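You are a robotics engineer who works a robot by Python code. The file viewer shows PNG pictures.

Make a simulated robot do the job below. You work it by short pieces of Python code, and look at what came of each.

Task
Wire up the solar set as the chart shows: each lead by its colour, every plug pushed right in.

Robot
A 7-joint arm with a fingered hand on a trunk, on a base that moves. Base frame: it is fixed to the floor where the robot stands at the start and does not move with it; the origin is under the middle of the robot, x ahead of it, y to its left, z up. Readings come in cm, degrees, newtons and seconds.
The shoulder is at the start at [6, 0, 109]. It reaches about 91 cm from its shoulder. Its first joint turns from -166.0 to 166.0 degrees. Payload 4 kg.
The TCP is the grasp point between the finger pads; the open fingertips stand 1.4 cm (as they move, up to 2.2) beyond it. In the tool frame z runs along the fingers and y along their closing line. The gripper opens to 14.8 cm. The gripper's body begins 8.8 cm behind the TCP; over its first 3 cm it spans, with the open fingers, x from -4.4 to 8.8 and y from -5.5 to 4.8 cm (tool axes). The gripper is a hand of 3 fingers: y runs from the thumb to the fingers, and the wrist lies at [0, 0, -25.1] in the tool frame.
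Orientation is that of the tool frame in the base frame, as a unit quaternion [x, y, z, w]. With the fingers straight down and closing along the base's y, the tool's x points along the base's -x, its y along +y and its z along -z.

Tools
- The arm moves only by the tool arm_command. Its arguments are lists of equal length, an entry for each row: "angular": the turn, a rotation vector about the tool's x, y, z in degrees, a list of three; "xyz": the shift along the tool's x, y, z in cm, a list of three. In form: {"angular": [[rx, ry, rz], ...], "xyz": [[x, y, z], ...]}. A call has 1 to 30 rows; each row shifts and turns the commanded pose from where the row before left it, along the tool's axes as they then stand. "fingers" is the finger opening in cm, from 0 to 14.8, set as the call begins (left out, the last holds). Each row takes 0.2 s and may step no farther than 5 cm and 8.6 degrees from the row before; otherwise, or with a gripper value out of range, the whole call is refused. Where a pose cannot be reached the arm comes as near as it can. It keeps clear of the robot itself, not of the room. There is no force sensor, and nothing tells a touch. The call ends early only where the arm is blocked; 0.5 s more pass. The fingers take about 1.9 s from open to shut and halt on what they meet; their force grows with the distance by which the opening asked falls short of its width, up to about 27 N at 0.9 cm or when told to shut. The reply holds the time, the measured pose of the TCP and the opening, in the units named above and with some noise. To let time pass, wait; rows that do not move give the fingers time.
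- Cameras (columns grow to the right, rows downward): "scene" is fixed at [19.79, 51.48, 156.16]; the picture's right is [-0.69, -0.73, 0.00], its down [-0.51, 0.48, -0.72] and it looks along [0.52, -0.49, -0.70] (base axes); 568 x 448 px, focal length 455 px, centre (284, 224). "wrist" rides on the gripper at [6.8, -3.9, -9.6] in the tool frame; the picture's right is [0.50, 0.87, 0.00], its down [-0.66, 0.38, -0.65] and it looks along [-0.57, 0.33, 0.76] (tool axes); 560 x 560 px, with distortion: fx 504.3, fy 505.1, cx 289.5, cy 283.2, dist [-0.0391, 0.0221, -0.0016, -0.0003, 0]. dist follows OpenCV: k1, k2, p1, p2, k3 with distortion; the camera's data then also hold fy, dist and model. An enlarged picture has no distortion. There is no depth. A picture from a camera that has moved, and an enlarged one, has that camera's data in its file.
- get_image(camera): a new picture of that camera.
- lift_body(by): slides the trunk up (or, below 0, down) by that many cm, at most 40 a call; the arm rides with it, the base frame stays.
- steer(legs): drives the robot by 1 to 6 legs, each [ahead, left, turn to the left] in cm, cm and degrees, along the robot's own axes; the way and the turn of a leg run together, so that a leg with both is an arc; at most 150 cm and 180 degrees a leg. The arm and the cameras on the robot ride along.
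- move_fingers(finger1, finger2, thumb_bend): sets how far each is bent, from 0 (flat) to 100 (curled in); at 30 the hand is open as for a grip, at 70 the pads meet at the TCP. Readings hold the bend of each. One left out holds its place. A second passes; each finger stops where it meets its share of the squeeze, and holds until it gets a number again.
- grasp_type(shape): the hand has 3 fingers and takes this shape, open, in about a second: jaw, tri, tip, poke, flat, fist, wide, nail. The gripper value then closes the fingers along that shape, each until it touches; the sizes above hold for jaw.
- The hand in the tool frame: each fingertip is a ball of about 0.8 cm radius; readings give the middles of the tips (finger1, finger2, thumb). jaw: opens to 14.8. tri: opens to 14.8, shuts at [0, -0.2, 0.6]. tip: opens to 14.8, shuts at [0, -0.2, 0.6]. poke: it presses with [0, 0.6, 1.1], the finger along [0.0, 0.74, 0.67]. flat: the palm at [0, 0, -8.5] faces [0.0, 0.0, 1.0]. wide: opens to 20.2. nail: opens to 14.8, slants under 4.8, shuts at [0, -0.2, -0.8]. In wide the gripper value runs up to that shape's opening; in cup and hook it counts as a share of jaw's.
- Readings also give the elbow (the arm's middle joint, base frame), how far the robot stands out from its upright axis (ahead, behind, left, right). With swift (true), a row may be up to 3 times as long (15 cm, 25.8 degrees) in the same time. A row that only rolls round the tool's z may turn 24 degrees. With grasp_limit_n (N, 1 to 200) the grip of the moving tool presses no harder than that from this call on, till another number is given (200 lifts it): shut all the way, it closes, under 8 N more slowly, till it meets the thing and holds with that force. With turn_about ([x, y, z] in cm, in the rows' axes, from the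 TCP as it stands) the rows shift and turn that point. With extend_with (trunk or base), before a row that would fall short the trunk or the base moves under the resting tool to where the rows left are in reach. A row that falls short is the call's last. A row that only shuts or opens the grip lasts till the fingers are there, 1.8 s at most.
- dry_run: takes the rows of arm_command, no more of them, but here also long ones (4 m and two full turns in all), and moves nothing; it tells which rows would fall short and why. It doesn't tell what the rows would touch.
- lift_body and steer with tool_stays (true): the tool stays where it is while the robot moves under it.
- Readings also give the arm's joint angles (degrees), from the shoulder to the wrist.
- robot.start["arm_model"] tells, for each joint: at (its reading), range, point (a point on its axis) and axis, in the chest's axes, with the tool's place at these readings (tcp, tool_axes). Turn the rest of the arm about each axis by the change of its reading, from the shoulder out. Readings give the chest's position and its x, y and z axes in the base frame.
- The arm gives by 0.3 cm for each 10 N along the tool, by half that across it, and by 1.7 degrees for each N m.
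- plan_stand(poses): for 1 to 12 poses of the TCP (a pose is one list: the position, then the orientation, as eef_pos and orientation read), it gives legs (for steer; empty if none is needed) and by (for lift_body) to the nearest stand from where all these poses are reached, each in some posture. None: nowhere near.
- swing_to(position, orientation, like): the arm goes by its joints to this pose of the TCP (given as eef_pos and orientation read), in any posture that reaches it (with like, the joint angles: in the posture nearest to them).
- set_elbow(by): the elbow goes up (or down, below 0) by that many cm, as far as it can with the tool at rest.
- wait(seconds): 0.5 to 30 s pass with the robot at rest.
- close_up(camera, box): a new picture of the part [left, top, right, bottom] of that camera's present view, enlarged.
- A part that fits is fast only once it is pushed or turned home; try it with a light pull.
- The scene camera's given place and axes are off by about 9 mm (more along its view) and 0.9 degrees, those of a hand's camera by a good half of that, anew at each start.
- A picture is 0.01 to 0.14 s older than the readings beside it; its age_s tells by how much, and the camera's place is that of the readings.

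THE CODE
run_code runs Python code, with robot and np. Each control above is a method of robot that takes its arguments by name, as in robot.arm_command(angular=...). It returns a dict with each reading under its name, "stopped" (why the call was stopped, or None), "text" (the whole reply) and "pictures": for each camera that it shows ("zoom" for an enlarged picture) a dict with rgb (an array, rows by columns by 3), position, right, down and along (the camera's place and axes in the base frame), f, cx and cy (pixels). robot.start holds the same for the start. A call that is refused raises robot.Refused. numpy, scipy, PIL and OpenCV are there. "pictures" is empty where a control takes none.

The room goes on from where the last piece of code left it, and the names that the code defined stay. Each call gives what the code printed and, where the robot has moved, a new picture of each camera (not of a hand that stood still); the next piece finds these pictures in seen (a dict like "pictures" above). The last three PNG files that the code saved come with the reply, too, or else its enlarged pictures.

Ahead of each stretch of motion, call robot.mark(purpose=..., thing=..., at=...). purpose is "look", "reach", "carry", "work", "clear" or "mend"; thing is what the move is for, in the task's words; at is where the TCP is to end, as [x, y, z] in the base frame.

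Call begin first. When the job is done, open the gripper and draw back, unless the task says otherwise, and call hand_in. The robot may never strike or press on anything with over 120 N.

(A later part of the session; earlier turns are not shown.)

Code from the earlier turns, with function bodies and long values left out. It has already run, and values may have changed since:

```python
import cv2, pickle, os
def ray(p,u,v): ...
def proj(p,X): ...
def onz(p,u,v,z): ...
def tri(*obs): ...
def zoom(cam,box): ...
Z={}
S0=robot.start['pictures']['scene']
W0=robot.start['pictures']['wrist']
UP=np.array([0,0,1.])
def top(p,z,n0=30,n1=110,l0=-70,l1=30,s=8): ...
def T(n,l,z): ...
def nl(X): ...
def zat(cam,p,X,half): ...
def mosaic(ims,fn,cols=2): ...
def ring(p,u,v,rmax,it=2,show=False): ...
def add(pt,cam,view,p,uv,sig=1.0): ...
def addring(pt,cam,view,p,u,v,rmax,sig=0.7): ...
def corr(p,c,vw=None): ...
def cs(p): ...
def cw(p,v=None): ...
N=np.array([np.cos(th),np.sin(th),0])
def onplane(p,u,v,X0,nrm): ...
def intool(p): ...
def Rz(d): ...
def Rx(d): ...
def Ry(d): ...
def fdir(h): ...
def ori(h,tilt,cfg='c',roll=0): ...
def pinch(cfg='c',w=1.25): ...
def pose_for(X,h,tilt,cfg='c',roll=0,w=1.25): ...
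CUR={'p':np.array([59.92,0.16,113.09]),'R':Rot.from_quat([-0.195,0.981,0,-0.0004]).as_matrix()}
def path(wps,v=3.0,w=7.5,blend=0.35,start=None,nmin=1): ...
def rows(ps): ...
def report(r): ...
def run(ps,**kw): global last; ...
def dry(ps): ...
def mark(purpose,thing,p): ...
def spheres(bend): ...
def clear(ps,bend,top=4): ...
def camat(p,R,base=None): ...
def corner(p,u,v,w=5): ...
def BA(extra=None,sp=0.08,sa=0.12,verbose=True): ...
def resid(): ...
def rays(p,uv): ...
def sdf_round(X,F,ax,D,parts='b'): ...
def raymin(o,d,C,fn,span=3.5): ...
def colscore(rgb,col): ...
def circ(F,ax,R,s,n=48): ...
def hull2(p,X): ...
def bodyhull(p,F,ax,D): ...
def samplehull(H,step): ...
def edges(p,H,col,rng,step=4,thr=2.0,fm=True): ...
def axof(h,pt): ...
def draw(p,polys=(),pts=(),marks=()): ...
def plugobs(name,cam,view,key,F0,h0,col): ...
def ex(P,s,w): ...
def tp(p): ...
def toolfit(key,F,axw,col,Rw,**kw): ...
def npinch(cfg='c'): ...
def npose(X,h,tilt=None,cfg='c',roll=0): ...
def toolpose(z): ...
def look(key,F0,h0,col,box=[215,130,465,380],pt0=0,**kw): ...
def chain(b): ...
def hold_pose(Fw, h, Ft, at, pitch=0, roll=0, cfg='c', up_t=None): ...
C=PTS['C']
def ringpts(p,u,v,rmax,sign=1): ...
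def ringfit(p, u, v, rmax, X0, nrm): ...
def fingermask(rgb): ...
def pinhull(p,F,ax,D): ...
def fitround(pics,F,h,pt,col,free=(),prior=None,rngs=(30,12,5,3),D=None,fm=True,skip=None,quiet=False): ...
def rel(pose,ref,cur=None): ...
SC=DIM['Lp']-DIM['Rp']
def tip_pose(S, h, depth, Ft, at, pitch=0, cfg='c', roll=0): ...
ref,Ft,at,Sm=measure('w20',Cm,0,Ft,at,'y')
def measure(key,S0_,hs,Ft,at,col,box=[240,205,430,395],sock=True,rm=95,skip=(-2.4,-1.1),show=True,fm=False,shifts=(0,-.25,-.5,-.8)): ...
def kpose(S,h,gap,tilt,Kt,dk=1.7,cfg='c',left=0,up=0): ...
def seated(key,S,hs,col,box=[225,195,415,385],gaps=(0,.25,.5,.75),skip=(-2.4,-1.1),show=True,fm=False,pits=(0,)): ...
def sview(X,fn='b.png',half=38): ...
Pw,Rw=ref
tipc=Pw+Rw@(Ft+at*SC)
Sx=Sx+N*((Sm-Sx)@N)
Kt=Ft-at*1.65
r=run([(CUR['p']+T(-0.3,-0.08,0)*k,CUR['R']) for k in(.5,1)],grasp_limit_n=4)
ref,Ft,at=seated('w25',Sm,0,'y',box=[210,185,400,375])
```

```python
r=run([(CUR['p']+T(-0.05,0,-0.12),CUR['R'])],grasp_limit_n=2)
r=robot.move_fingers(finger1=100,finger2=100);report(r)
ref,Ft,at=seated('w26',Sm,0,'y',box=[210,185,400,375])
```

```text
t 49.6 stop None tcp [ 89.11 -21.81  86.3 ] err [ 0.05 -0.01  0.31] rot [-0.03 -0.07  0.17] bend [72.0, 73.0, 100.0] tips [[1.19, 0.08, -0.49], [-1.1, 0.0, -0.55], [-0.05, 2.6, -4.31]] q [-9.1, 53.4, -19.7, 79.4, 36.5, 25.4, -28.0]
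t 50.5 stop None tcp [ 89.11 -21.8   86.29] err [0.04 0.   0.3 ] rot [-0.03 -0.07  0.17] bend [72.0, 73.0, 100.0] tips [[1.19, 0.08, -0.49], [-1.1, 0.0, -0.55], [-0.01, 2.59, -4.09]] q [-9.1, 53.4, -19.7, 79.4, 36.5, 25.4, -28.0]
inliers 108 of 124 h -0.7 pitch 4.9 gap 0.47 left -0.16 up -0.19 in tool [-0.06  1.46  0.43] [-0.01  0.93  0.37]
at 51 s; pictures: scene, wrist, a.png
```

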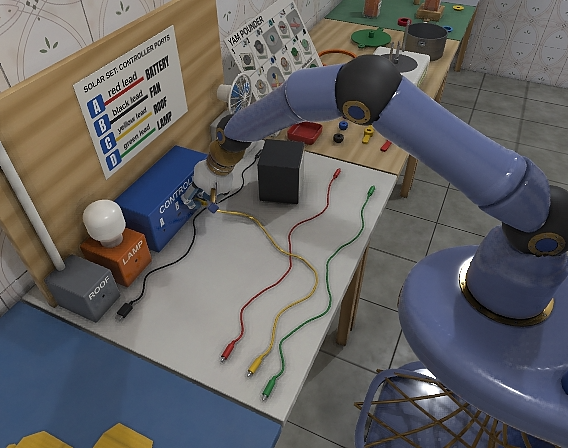

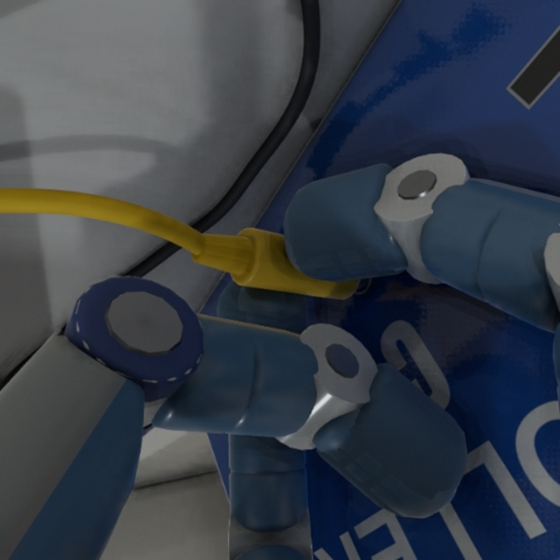

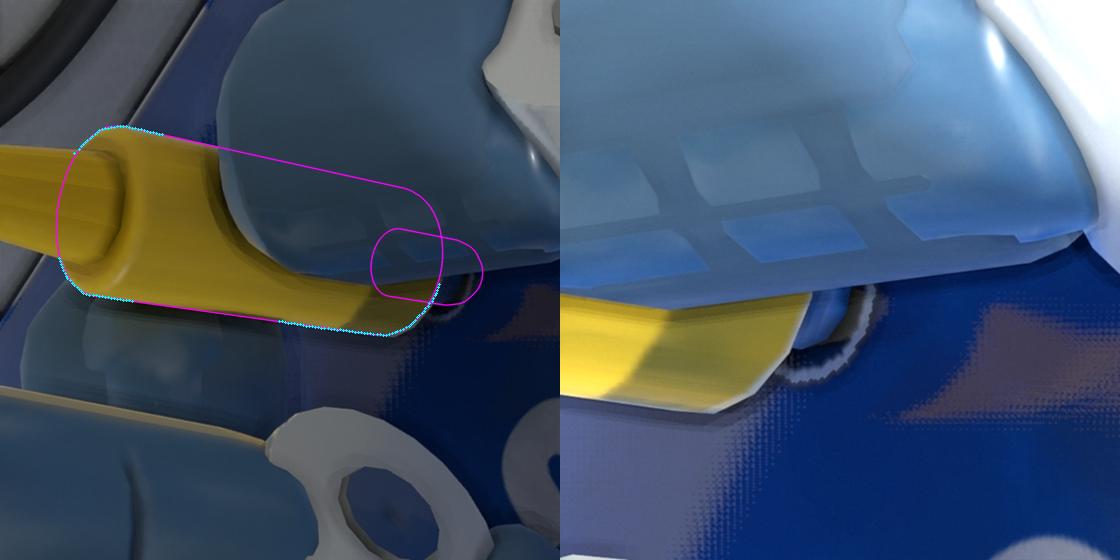

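```python
Pw,Rw=ref;tipc=Pw+Rw@(Ft+at*SC);Sx=tipc+UP*0.06;Sx=Sx+N*((Sm-Sx)@N);print(nl(Sx-Sm))
Kt=Ft-at*1.65
ps=[rel(kpose(Sx,0,g,t,Kt,dk=1.65,up=u),ref) for g,t,u in[(0.42,28.5,-.1),(0.35,30.5,0),(0.2,32,0),(0.0,33,0),(-0.2,33,0),(-0.4,33,0)]]
r=run(ps,grasp_limit_n=22)
ref,Ft,at=seated('w27',Sm,0,'y',box=[190,175,380,365]);Z['s27']=sview(C-N)
```

```text
[-0.   -0.17 -0.08]
t 52.0 stop None tcp [ 89.95 -21.98  86.39] err [ 0.01 -0.14  0.13] rot [-0.14  0.24 -0.07] bend [72.0, 73.0, 100.0] tips [[1.29, 0.13, -0.45], [-1.08, -0.07, -0.67], [-0.05, 2.86, -3.99]] q [-5.9, 51.5, -13.9, 83.8, 39.0, 15.2, -33.2]
inliers 93 of 101 h 0.5 pitch 3.2 gap 0.41 left -0.18 up -0.20 in tool [-0.04  0.61  0.39] [0.01 0.87 0.5 ]
at 52 s; pictures: scene, wrist, a.png, b.png
```

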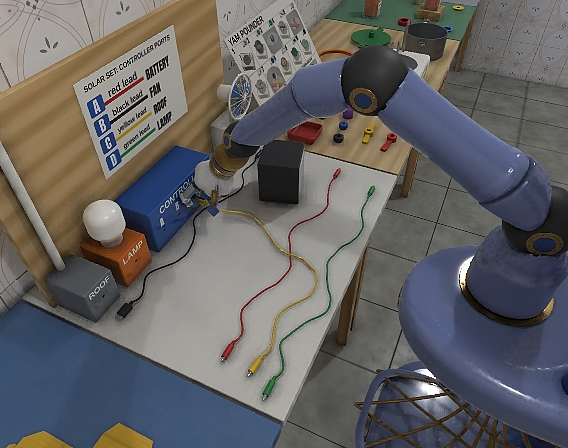

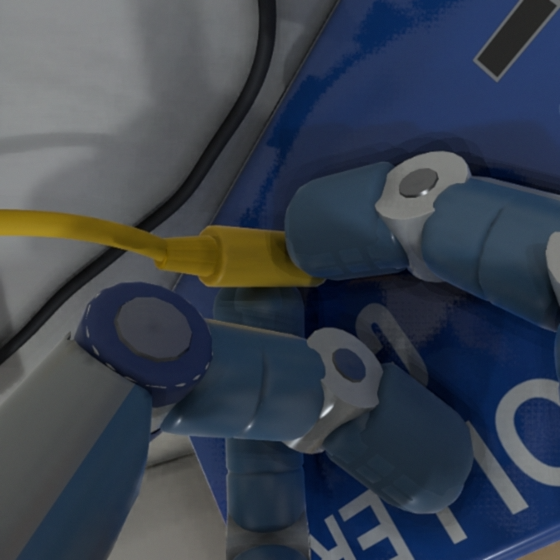

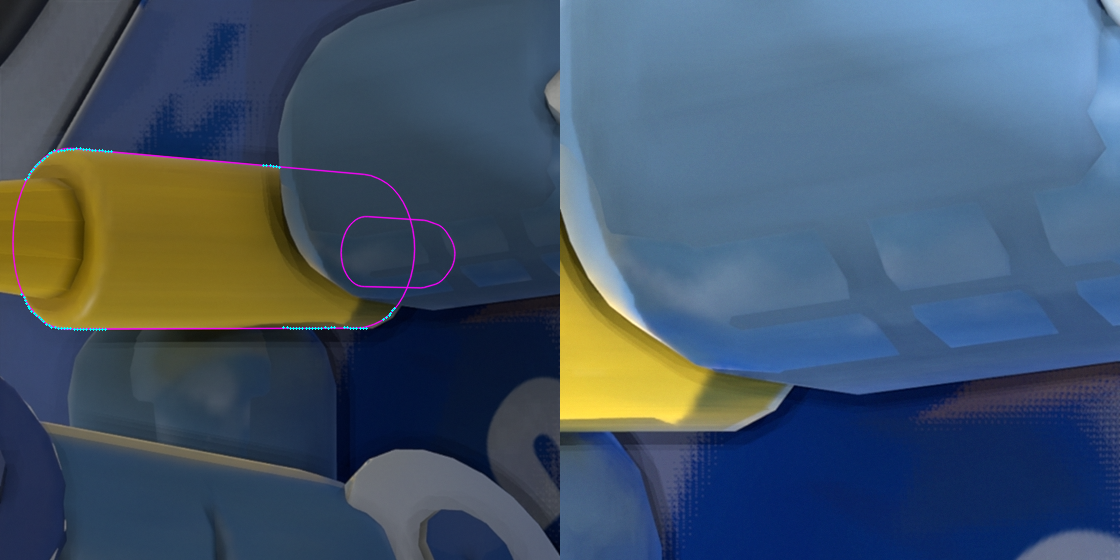

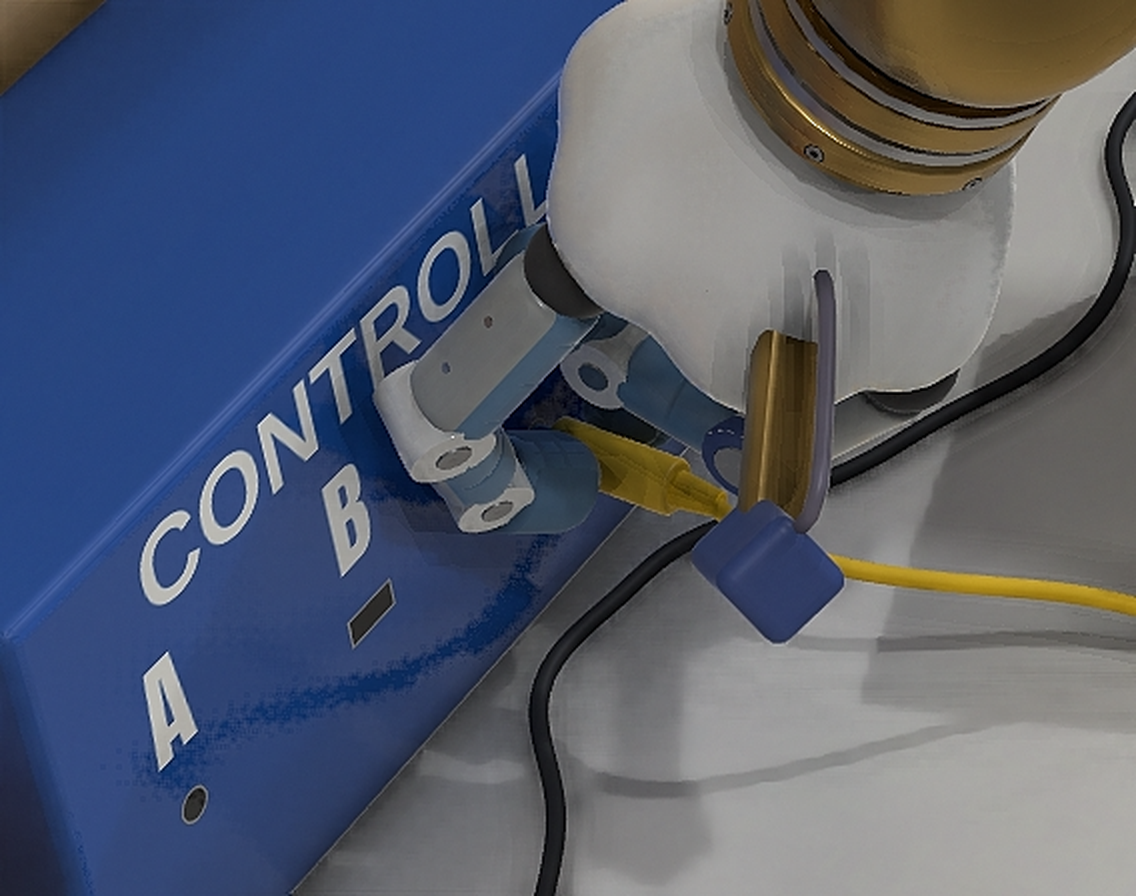

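```python
r=run([(CUR['p']+T(-0.55,0.05,0.08)*k,CUR['R']) for k in(.35,.7,1)],grasp_limit_n=2)
ref,Ft,at=seated('w28',Sm,0,'y',box=[190,175,380,365],gaps=(.25,.5,.75,1.0))
```

```text
t 53.1 stop None tcp [ 89.57 -21.91  86.47] err [ 0.17 -0.13  0.13] rot [-0.05 -0.04 -0.28] bend [72.0, 73.0, 100.0] tips [[1.31, 0.14, -0.46], [-1.11, 0.05, -0.46], [-0.02, 2.72, -3.86]] q [-5.7, 50.8, -13.3, 85.2, 39.1, 14.4, -33.7]
inliers 94 of 106 h -0.2 pitch 4.7 gap 0.44 left -0.21 up -0.18 in tool [-0.06  0.91  0.68] [0.   0.88 0.47]
at 53 s; pictures: scene, wrist, a.png
```

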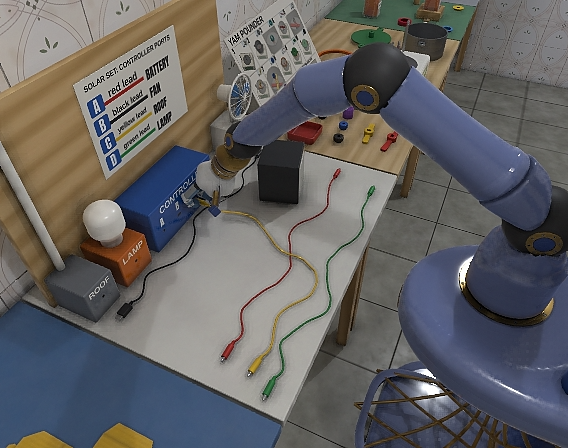

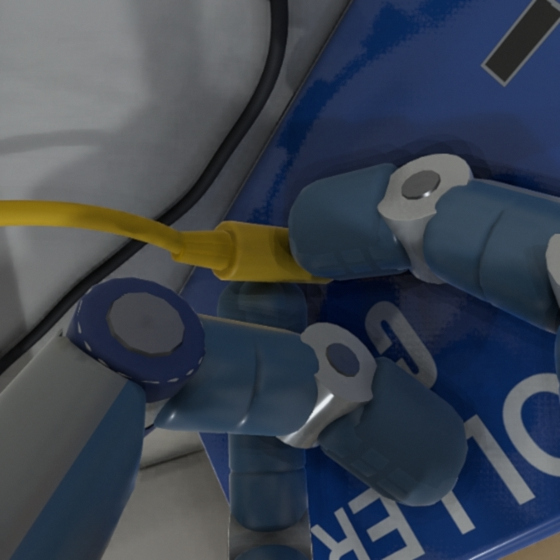

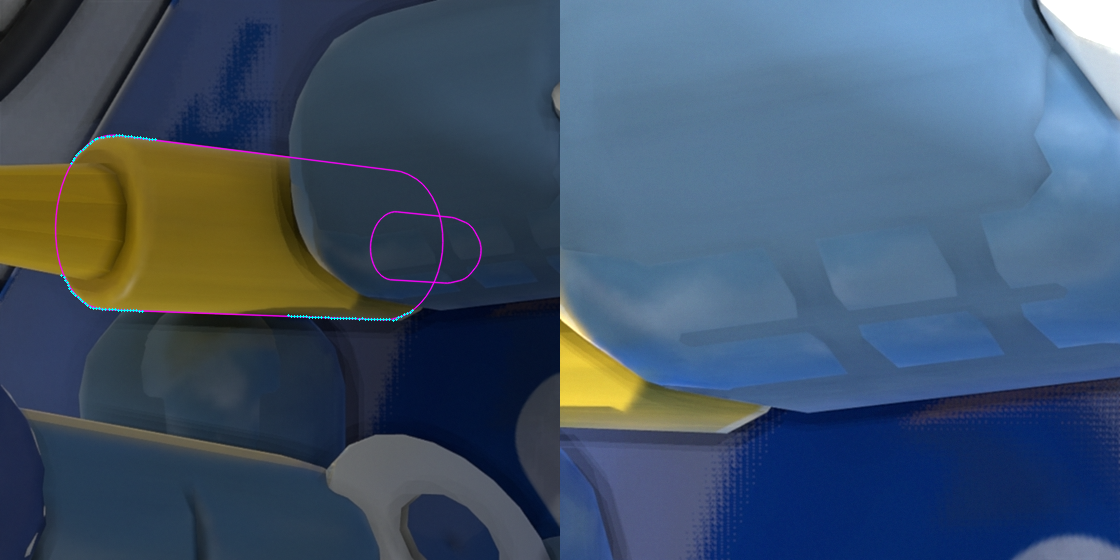

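```python
Pw,Rw=ref;Fw=Pw+Rw@Ft;aw=Rw@at
tips=np.array(r['fingertips']);Bt=(tips[0]+tips[1])/2;Bt[0]=-0.02;print(nl(Pw+Rw@Bt-Fw))
def bpose(X,tilt,Bt,h=0,cfg='c'): R=ori(h,tilt,cfg);return (X-R@Bt,R)
ps=[rel(bpose(Fw-aw*s+UP*u,t,Bt),ref) for s,u,t in[(1.7,.63,32),(2.4,.63,30),(3.0,.6,28),(3.3,.45,27),(3.3,.28,27)]]
r=run(ps,grasp_limit_n=20)
ref,Ft,at=seated('w29',Sm,0,'y',box=[235,190,425,380],gaps=(.25,.5,.75),skip=(-3.5,-2.6),pits=(4,))
```

```text
[-1.3   0.05  0.51]
t 54.5 stop None tcp [ 87.48 -21.8   85.94] err [0.12 0.03 0.12] rot [-0.1  -0.03 -0.03] bend [72.0, 73.0, 100.0] tips [[1.24, 0.13, -0.47], [-0.99, 0.01, -0.59], [-0.03, 2.83, -3.93]] q [-9.7, 51.1, -19.7, 84.7, 39.7, 22.8, -32.0]
inliers 125 of 132 h 2.5 pitch 7.6 gap 0.24 left -0.38 up -0.38 in tool [-0.25  3.27  1.29] [0.04 0.94 0.33]
at 54 s; pictures: scene, wrist, a.png
```

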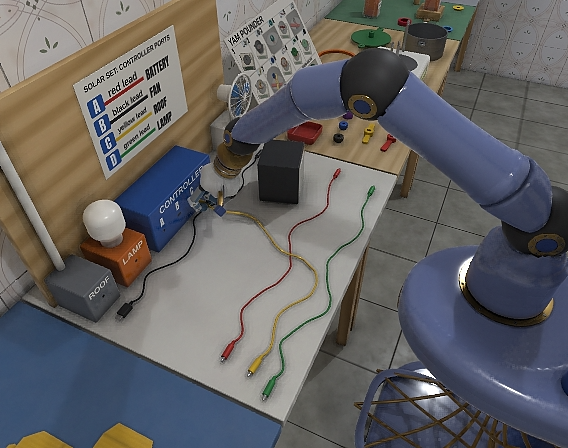

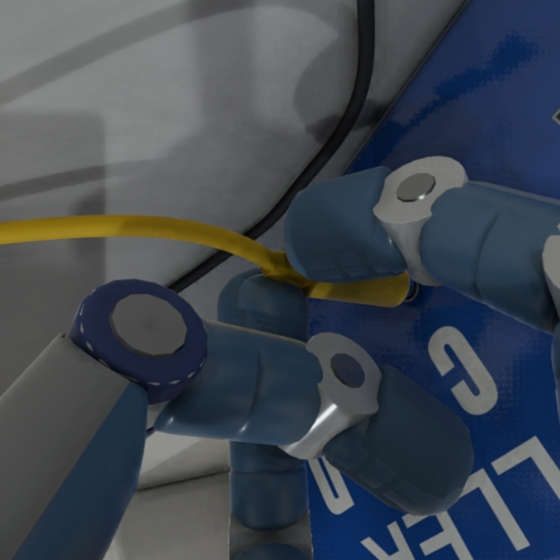

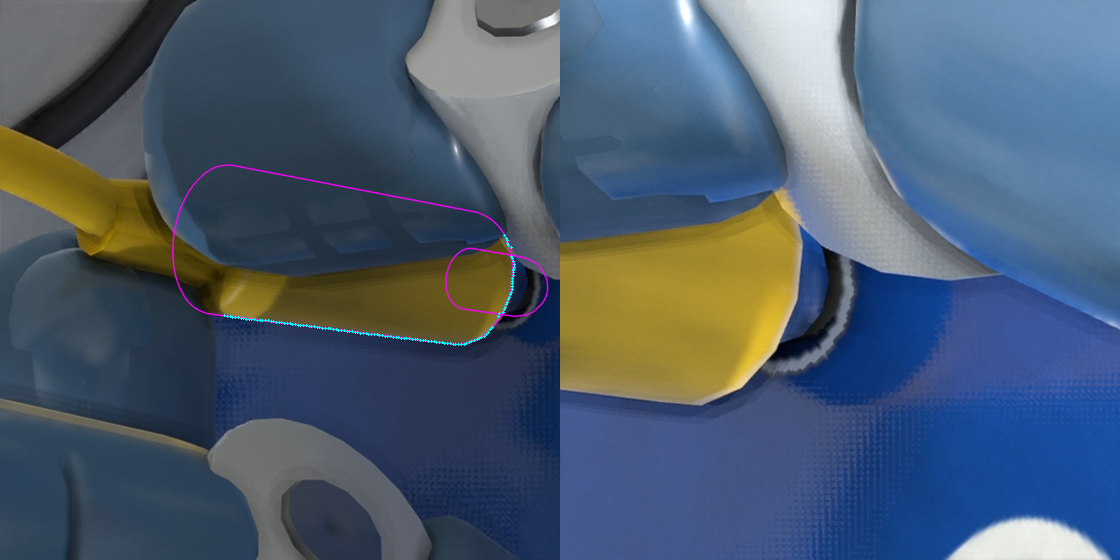

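```python
r=robot.move_fingers(finger1=100,finger2=100);report(r)
ref,Ft,at=seated('w30',Sm,0,'y',box=[235,190,425,380],gaps=(.25,.5,.75),skip=(-3.5,-2.6),pits=(4,));Z['s30']=sview(C-N)
```

```text
t 55.5 stop None tcp [ 87.46 -21.76  85.91] err [0.1  0.07 0.09] rot [-0.1  -0.03 -0.03] bend [73.0, 74.0, 100.0] tips [[0.85, 0.06, -0.5], [-0.67, -0.08, -0.56], [-0.03, 2.83, -3.93]] q [-9.7, 51.1, -19.7, 84.7, 39.7, 22.8, -32.1]
inliers 96 of 108 h 7.2 pitch 14.4 gap 1.64 left 0.55 up 0.36 in tool [ 0.64  2.4  -0.02] [0.12 0.97 0.22]
at 56 s; pictures: scene, wrist, a.png, b.png
```

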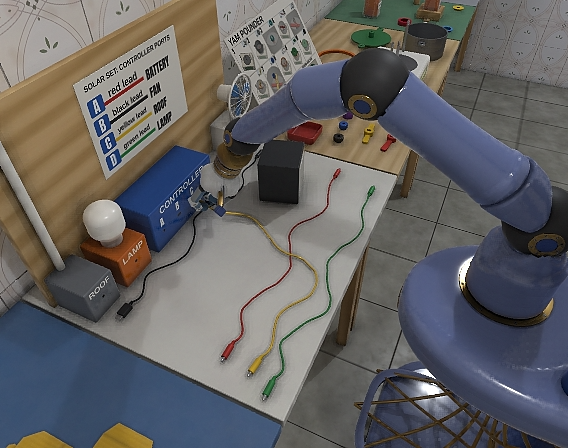

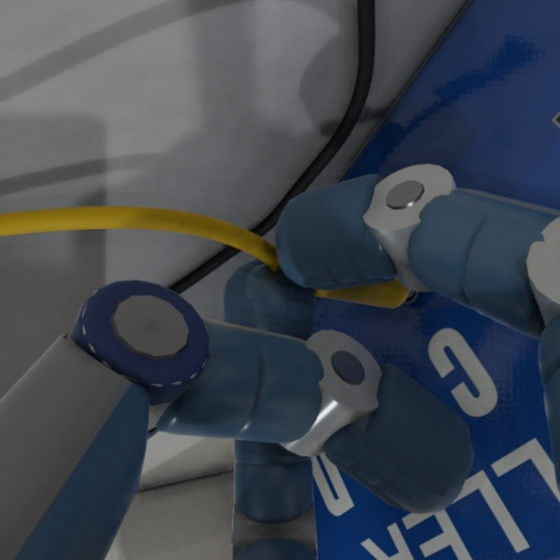

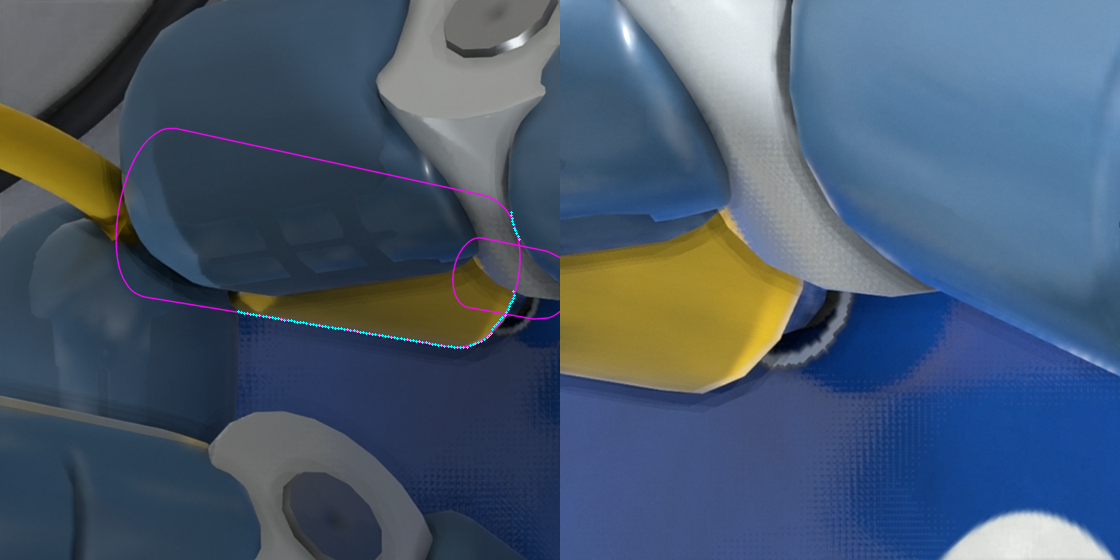

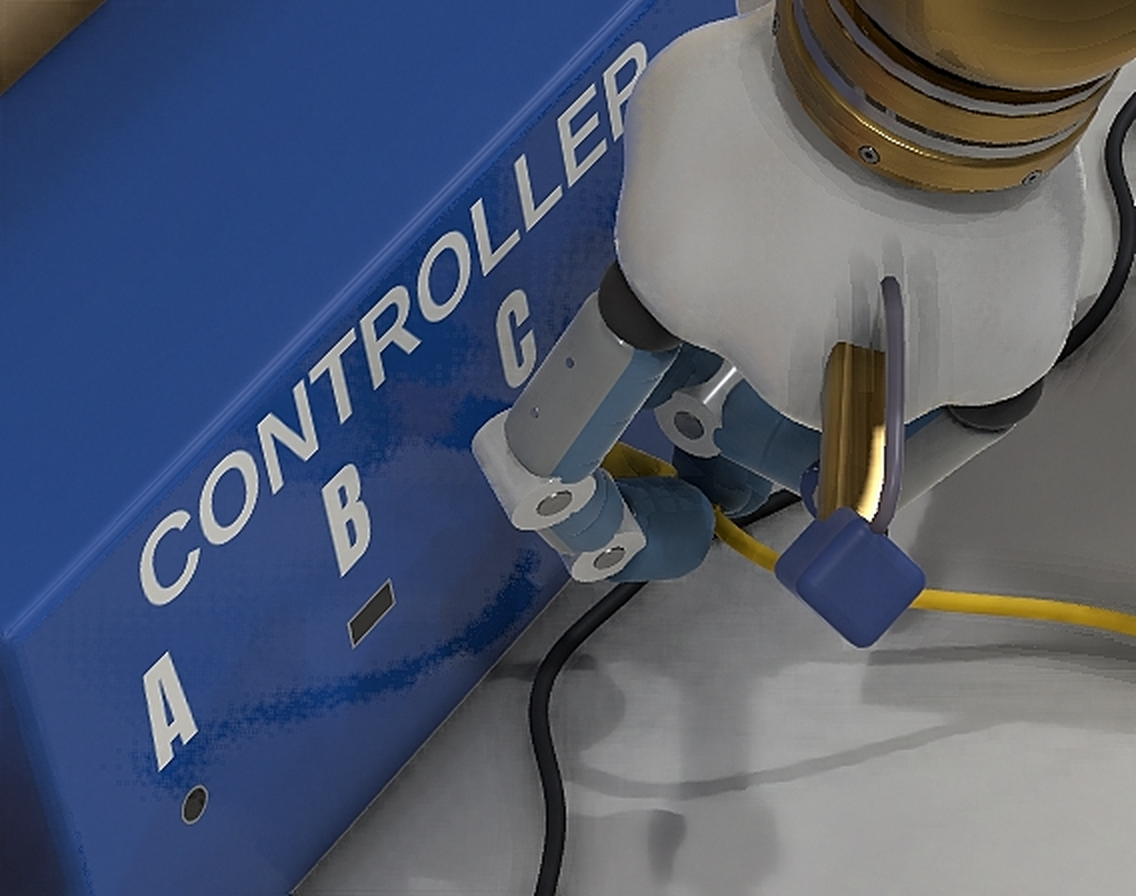

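```python
Pw,Rw=ref;tips=np.array(r['fingertips']);Bt=(tips[0]+tips[1])/2;Bt[0]=-0.02
Sx=Sm+T(0,-0.12,-0.08);print(nl(Pw+Rw@Bt-Sx))
d0=(Sx-(Pw+Rw@Bt))@N
ps=[rel(bpose(Sx-N*(d0-a)+UP*u,27,Bt),ref) for a,u in[(0.05,-.1),(0.25,-.05),(0.5,-.05),(0.75,-.05),(0.95,-.05)]]
r=run(ps)
def gapview(S,fn='a.png',box=[235,190,425,380]):
    z=zoom('wrist',box);p=cw(z)
    zc=zat('wrist',dict(W0,position=p['position'],right=p['right'],down=p['down'],along=p['along']),S,47)
    mosaic([z,np.clip(zc['rgb']*1.6,0,255).astype(np.uint8)],fn);return z
Z['w31']=gapview(Sm);Z['s31']=sview(C-N)
```

```text
[-4.01  0.   -0.2 ]
t 56.9 stop None tcp [ 87.93 -21.8   86.14] err [-0.38  0.02  0.17] rot [-0.23 -0.03  0.3 ] bend [74.0, 75.0, 100.0] tips [[0.91, -0.25, -0.7], [-0.76, -0.4, -0.64], [-0.03, 2.83, -3.93]] q [-9.9, 52.0, -20.4, 82.6, 39.2, 24.3, -31.0]
at 57 s; pictures: scene, wrist, a.png, b.png
```

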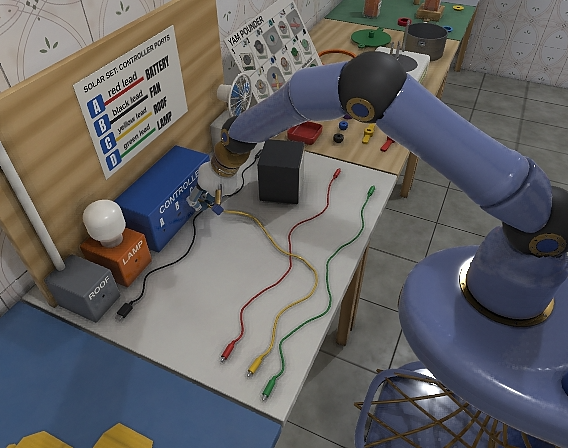

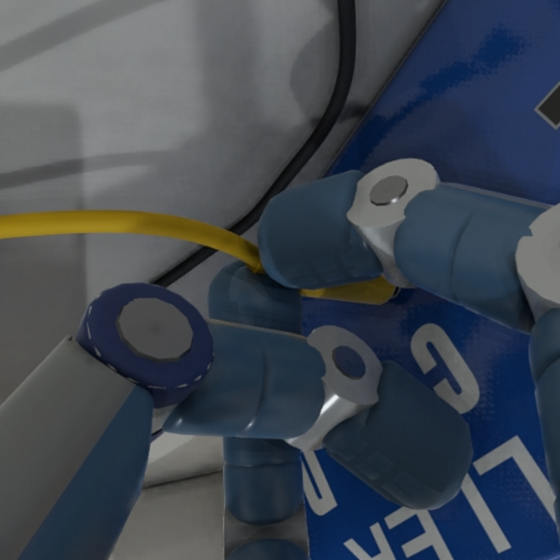

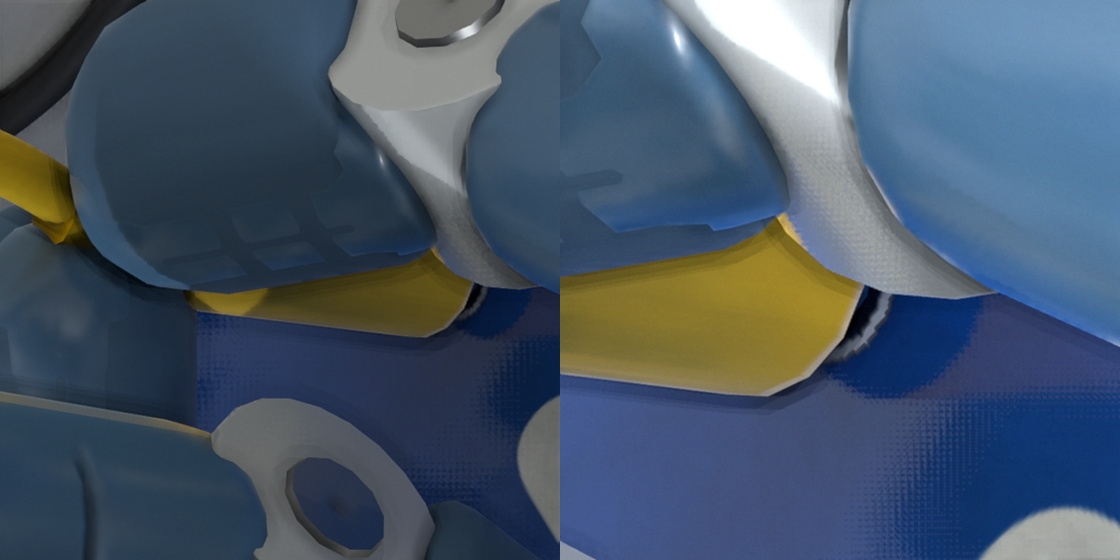

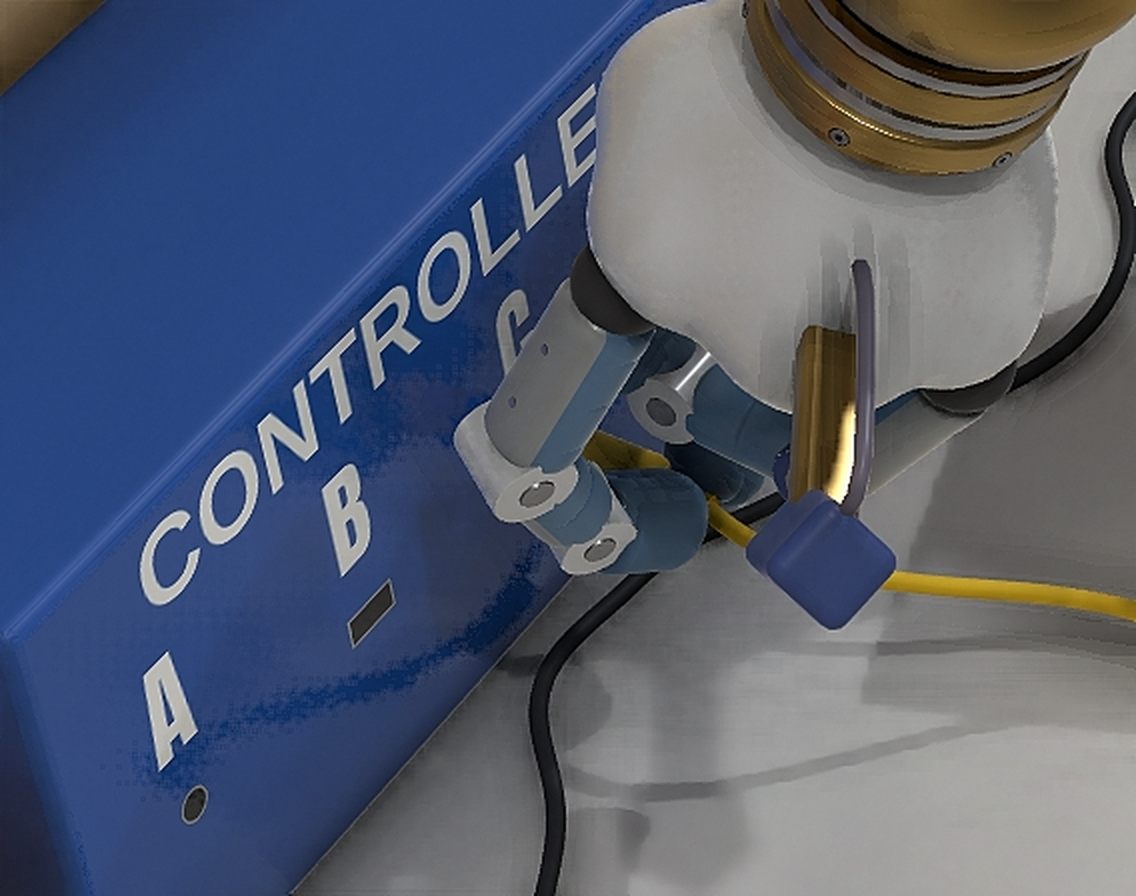

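```python
r=run([(CUR['p']+(N*0.4-UP*0.02)*k,CUR['R']) for k in(.5,1)])
Z['w32']=gapview(Sm);Z['s32']=sview(C-N)
```

```text
t 57.8 stop None tcp [ 88.52 -21.76  86.21] err [-0.19  0.06  0.26] rot [-0.19 -0.03  0.15] bend [75.0, 76.0, 100.0] tips [[0.91, -0.25, -0.7], [-0.73, -0.53, -0.82], [-0.03, 2.83, -3.93]] q [-9.9, 52.6, -20.7, 81.4, 39.1, 24.8, -30.5]
at 58 s; pictures: scene, wrist, a.png, b.png
```

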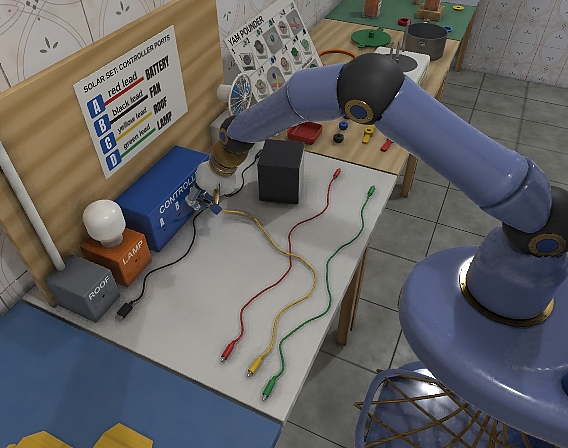

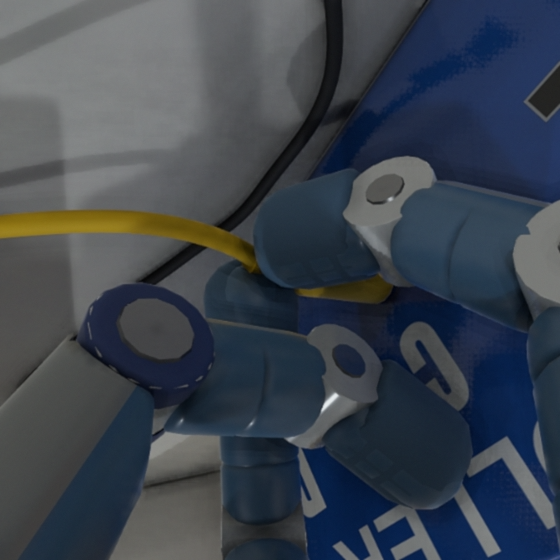

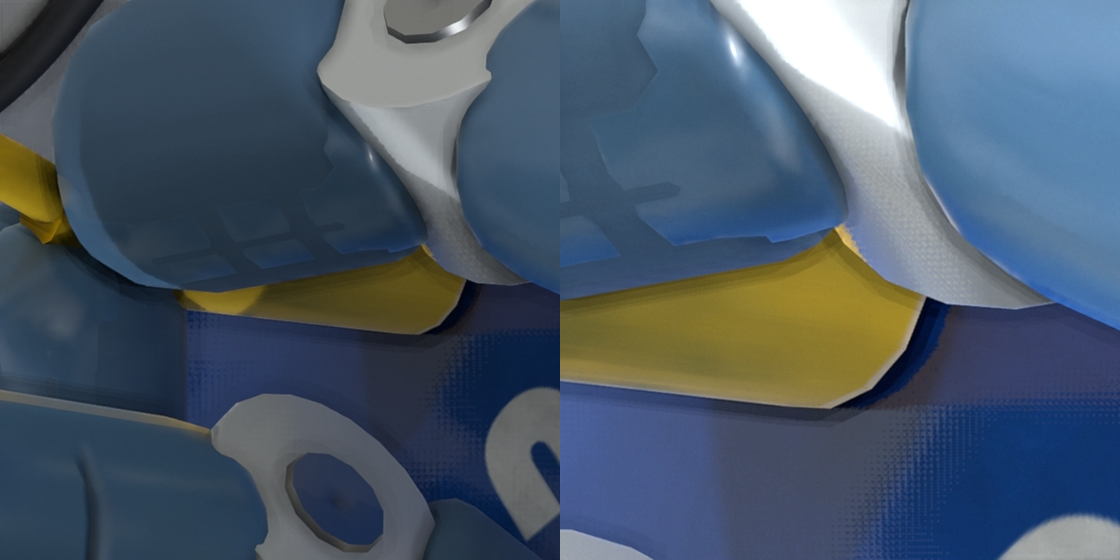

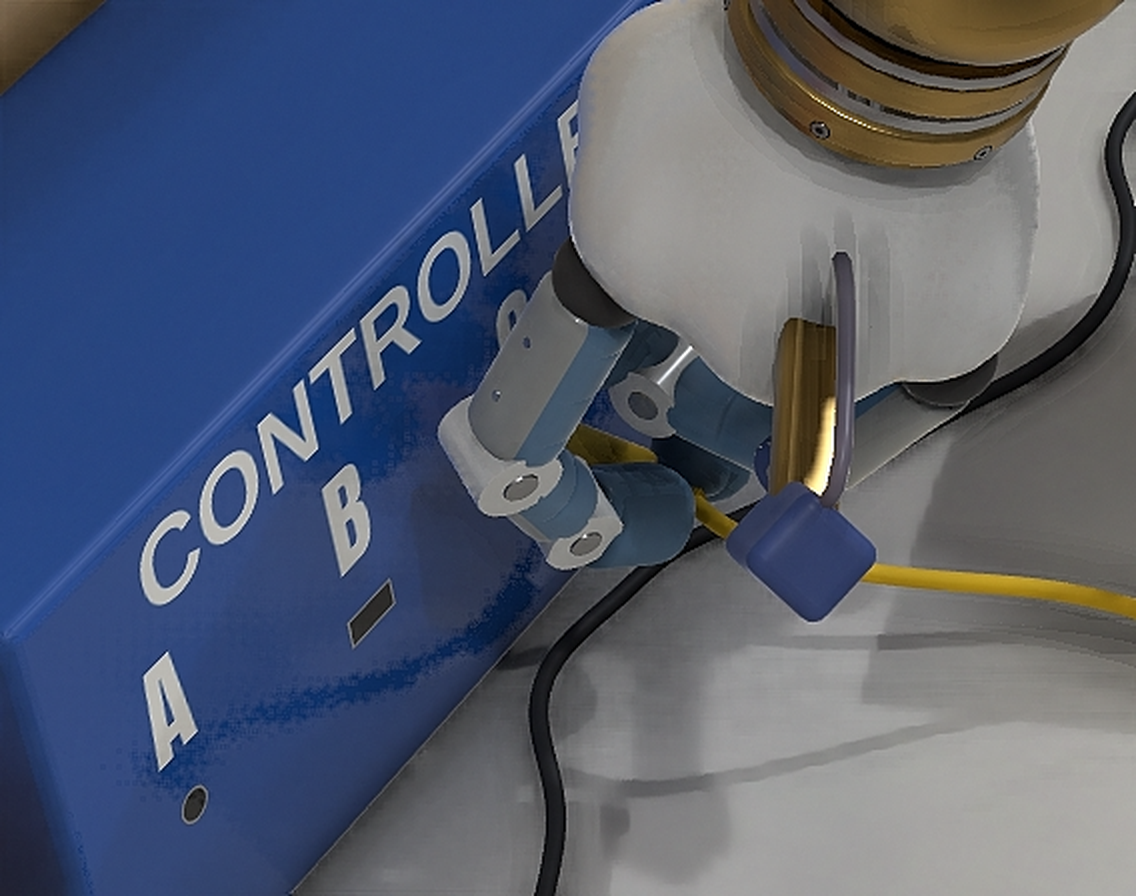

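```python
r=run([(CUR['p']+(N*0.3-UP*0.03)*k,CUR['R']) for k in(.5,1)])
Z['w33']=gapview(Sm);Z['s33']=zat('scene',cs(S0),C-N,38)
mosaic([cv2.resize(Z[k]['rgb'][170:310,220:400],None,fx=3,fy=3,interpolation=cv2.INTER_CUBIC) for k in('s31','s32','s33')],'b.png',3)
```

```text
t 58.6 stop None tcp [ 88.52 -21.73  86.19] err [-0.49  0.09  0.27] rot [-0.19 -0.03  0.15] bend [75.0, 76.0, 100.0] tips [[0.89, -0.38, -0.79], [-0.73, -0.53, -0.82], [0.01, 2.8, -3.91]] q [-9.8, 53.1, -20.8, 80.6, 39.0, 25.3, -30.2]
at 59 s; pictures: scene, wrist, a.png, b.png
```

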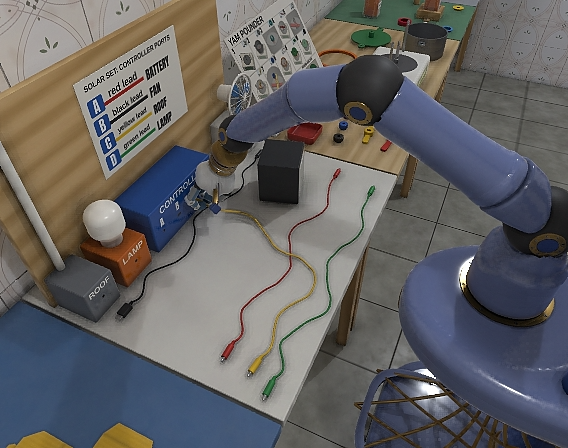

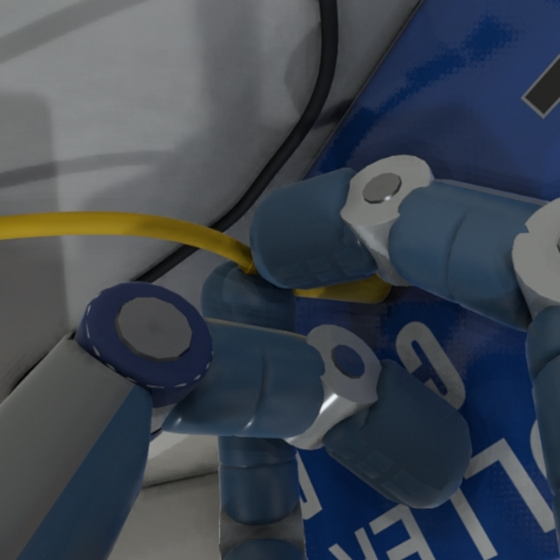

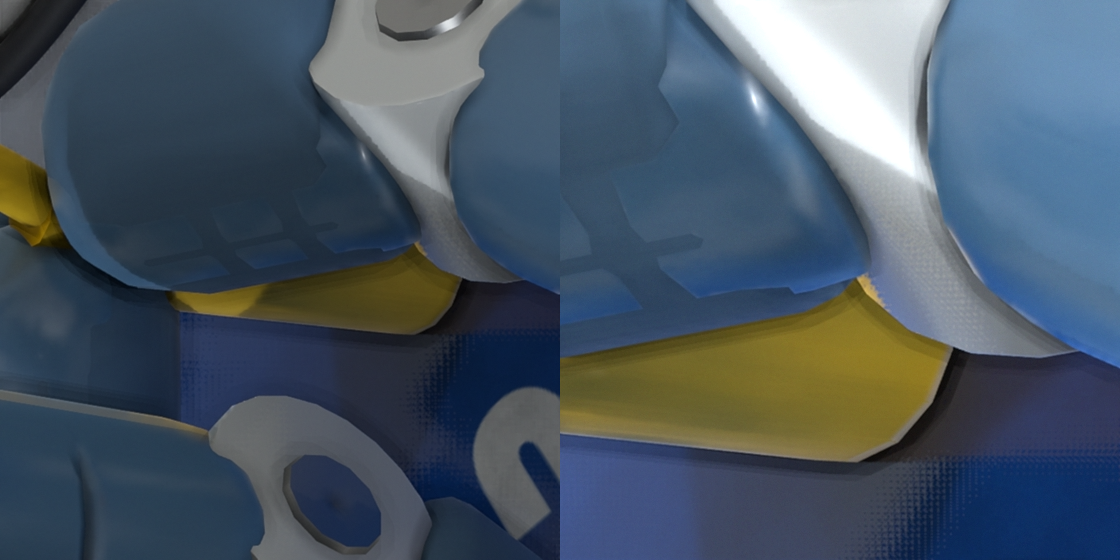

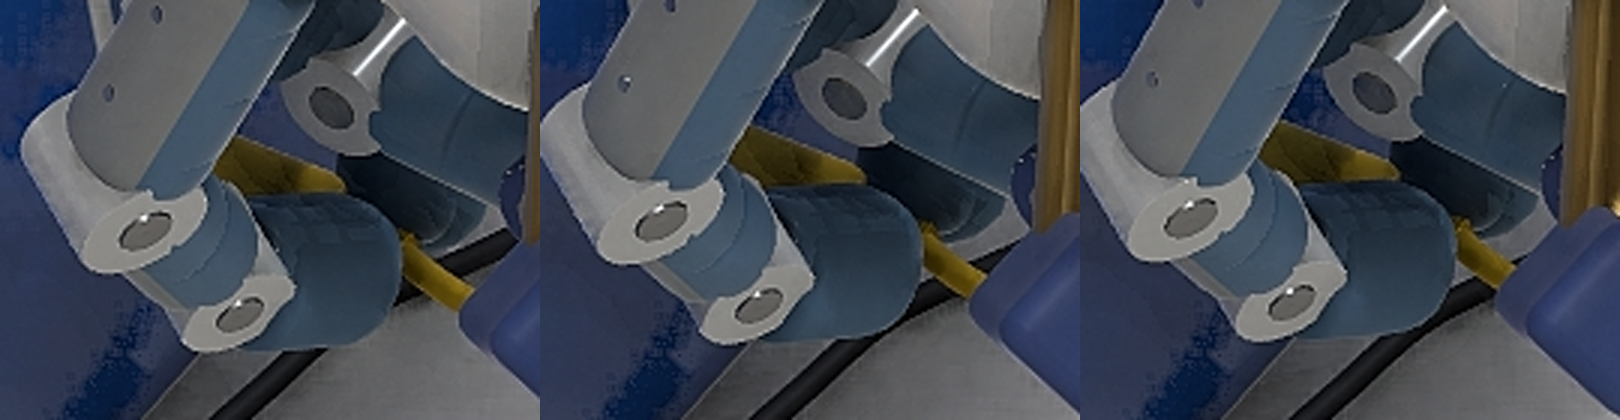

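```python
r=run([(CUR['p']+(-N*1.3+UP*0.02)*k,CUR['R']) for k in(.4,.8,1)])
Z['w34']=gapview(Sm);Z['s34']=zat('scene',cs(S0),C-N,38)
mosaic([cv2.resize(Z[k]['rgb'][170:310,220:400],None,fx=3,fy=3,interpolation=cv2.INTER_CUBIC) for k in('s33','s34')],'b.png',3)
```

```text
t 59.5 stop None tcp [ 87.92 -21.85  86.24] err [ 0.21 -0.03  0.3 ] rot [-0.43 -0.33  0.19] bend [74.0, 74.0, 100.0] tips [[0.94, -0.03, -0.43], [-0.75, -0.07, -0.63], [-0.01, 2.76, -4.12]] q [-9.6, 51.6, -19.9, 83.4, 39.2, 23.4, -31.3]
at 59 s; pictures: scene, wrist, a.png, b.png
```

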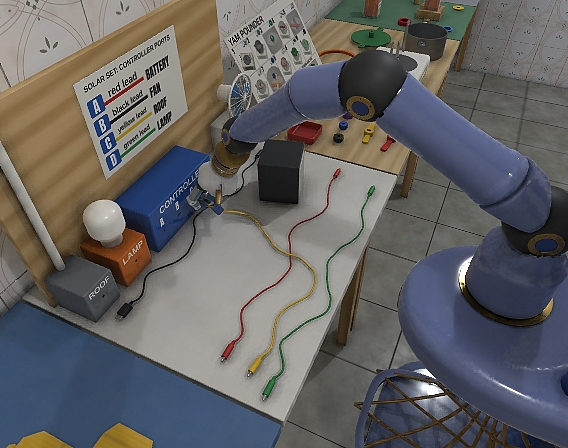

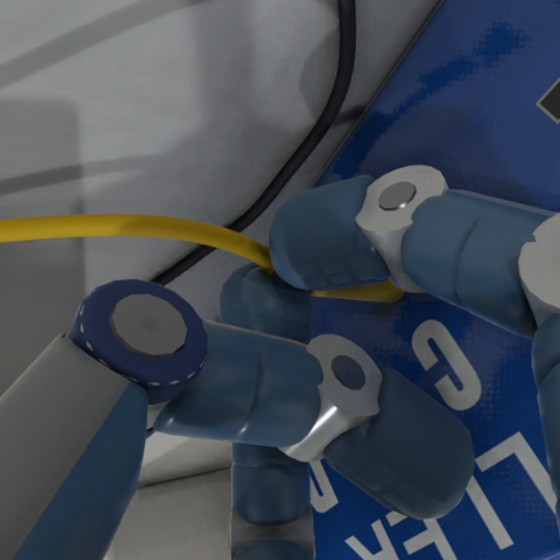

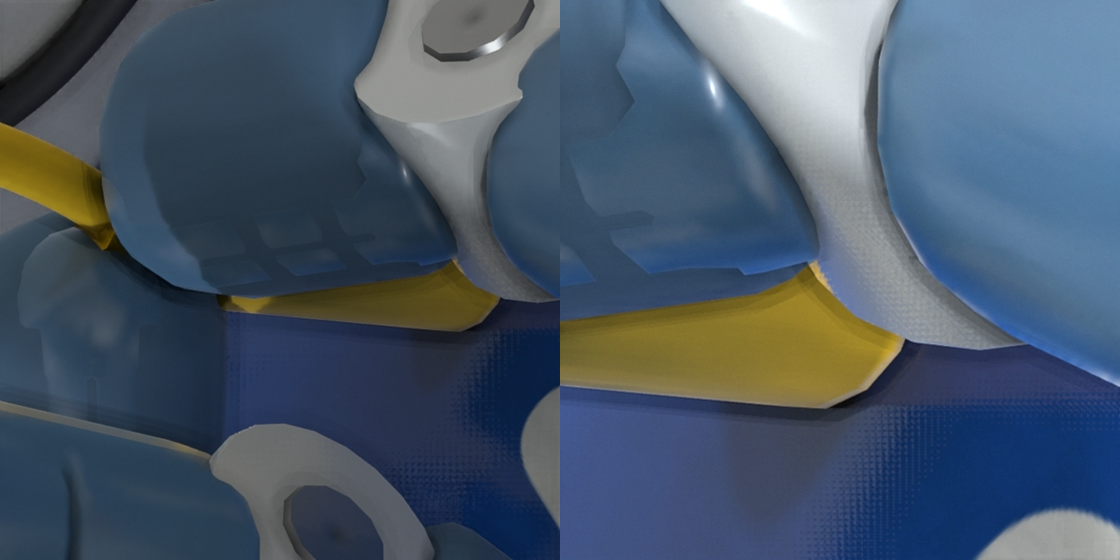

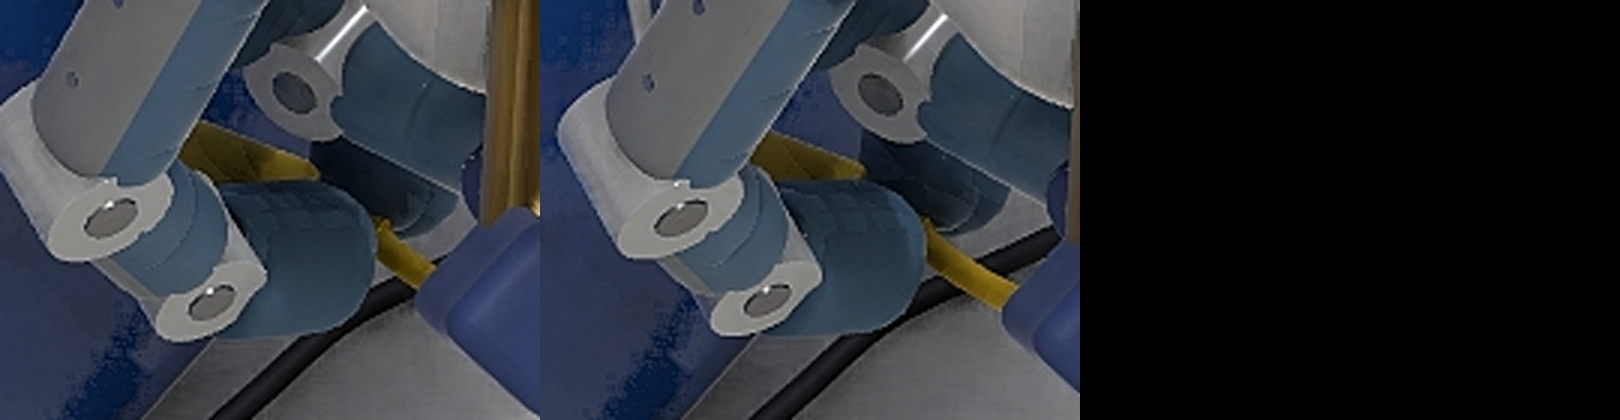

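```python
r=run([(CUR['p']-N*0.3,CUR['R'])])
Z['s35']=zat('scene',cs(S0),C-N,38)
mark('clear','yellow lead plug in port C',CUR['p']+T(-4,0,5))
p0,R0=CUR['p'],CUR['R']
ps=[(p0,R0),(p0+T(0,0,0.1),R0)]+path([(p0+T(-0.8,0,2.5),R0),(p0+T(-4.5,0,5.0),R0)],v=2.0,start=(p0+T(0,0,0.1),R0))
r=run(ps,fingers=2.6,grasp_limit_n=10);print(r['shape'],r['opening'])
Z['s36']=zat('scene',cs(S0),C-N,38)
mosaic([cv2.resize(Z[k]['rgb'][170:310,220:400],None,fx=3,fy=3,interpolation=cv2.INTER_CUBIC) for k in('s34','s35','s36')],'b.png',3)
```

```text
t 59.9 stop None tcp [ 87.71 -21.85  86.06] err [ 0.3  -0.02  0.12] rot [-0.31 -0.41 -0.05] bend [73.0, 74.0, 100.0] tips [[0.93, 0.26, -0.49], [-0.78, -0.01, -0.52], [-0.01, 2.76, -4.12]] q [-9.6, 51.1, -19.7, 84.2, 39.2, 23.0, -31.5]
t 61.8 stop None tcp [ 82.98 -21.91  91.1 ] err [ 0.07 -0.09  0.16] rot [-0.21 -0.21  0.08] bend [68.0, 68.0, 57.0] tips [[1.87, 0.96, -0.75], [-1.85, 1.07, -0.71], [-0.08, -2.09, -0.82]] q [-11.9, 39.4, -21.0, 96.5, 37.2, 22.2, -32.0]
nail 2.75
at 62 s; pictures: scene, wrist, b.png
```

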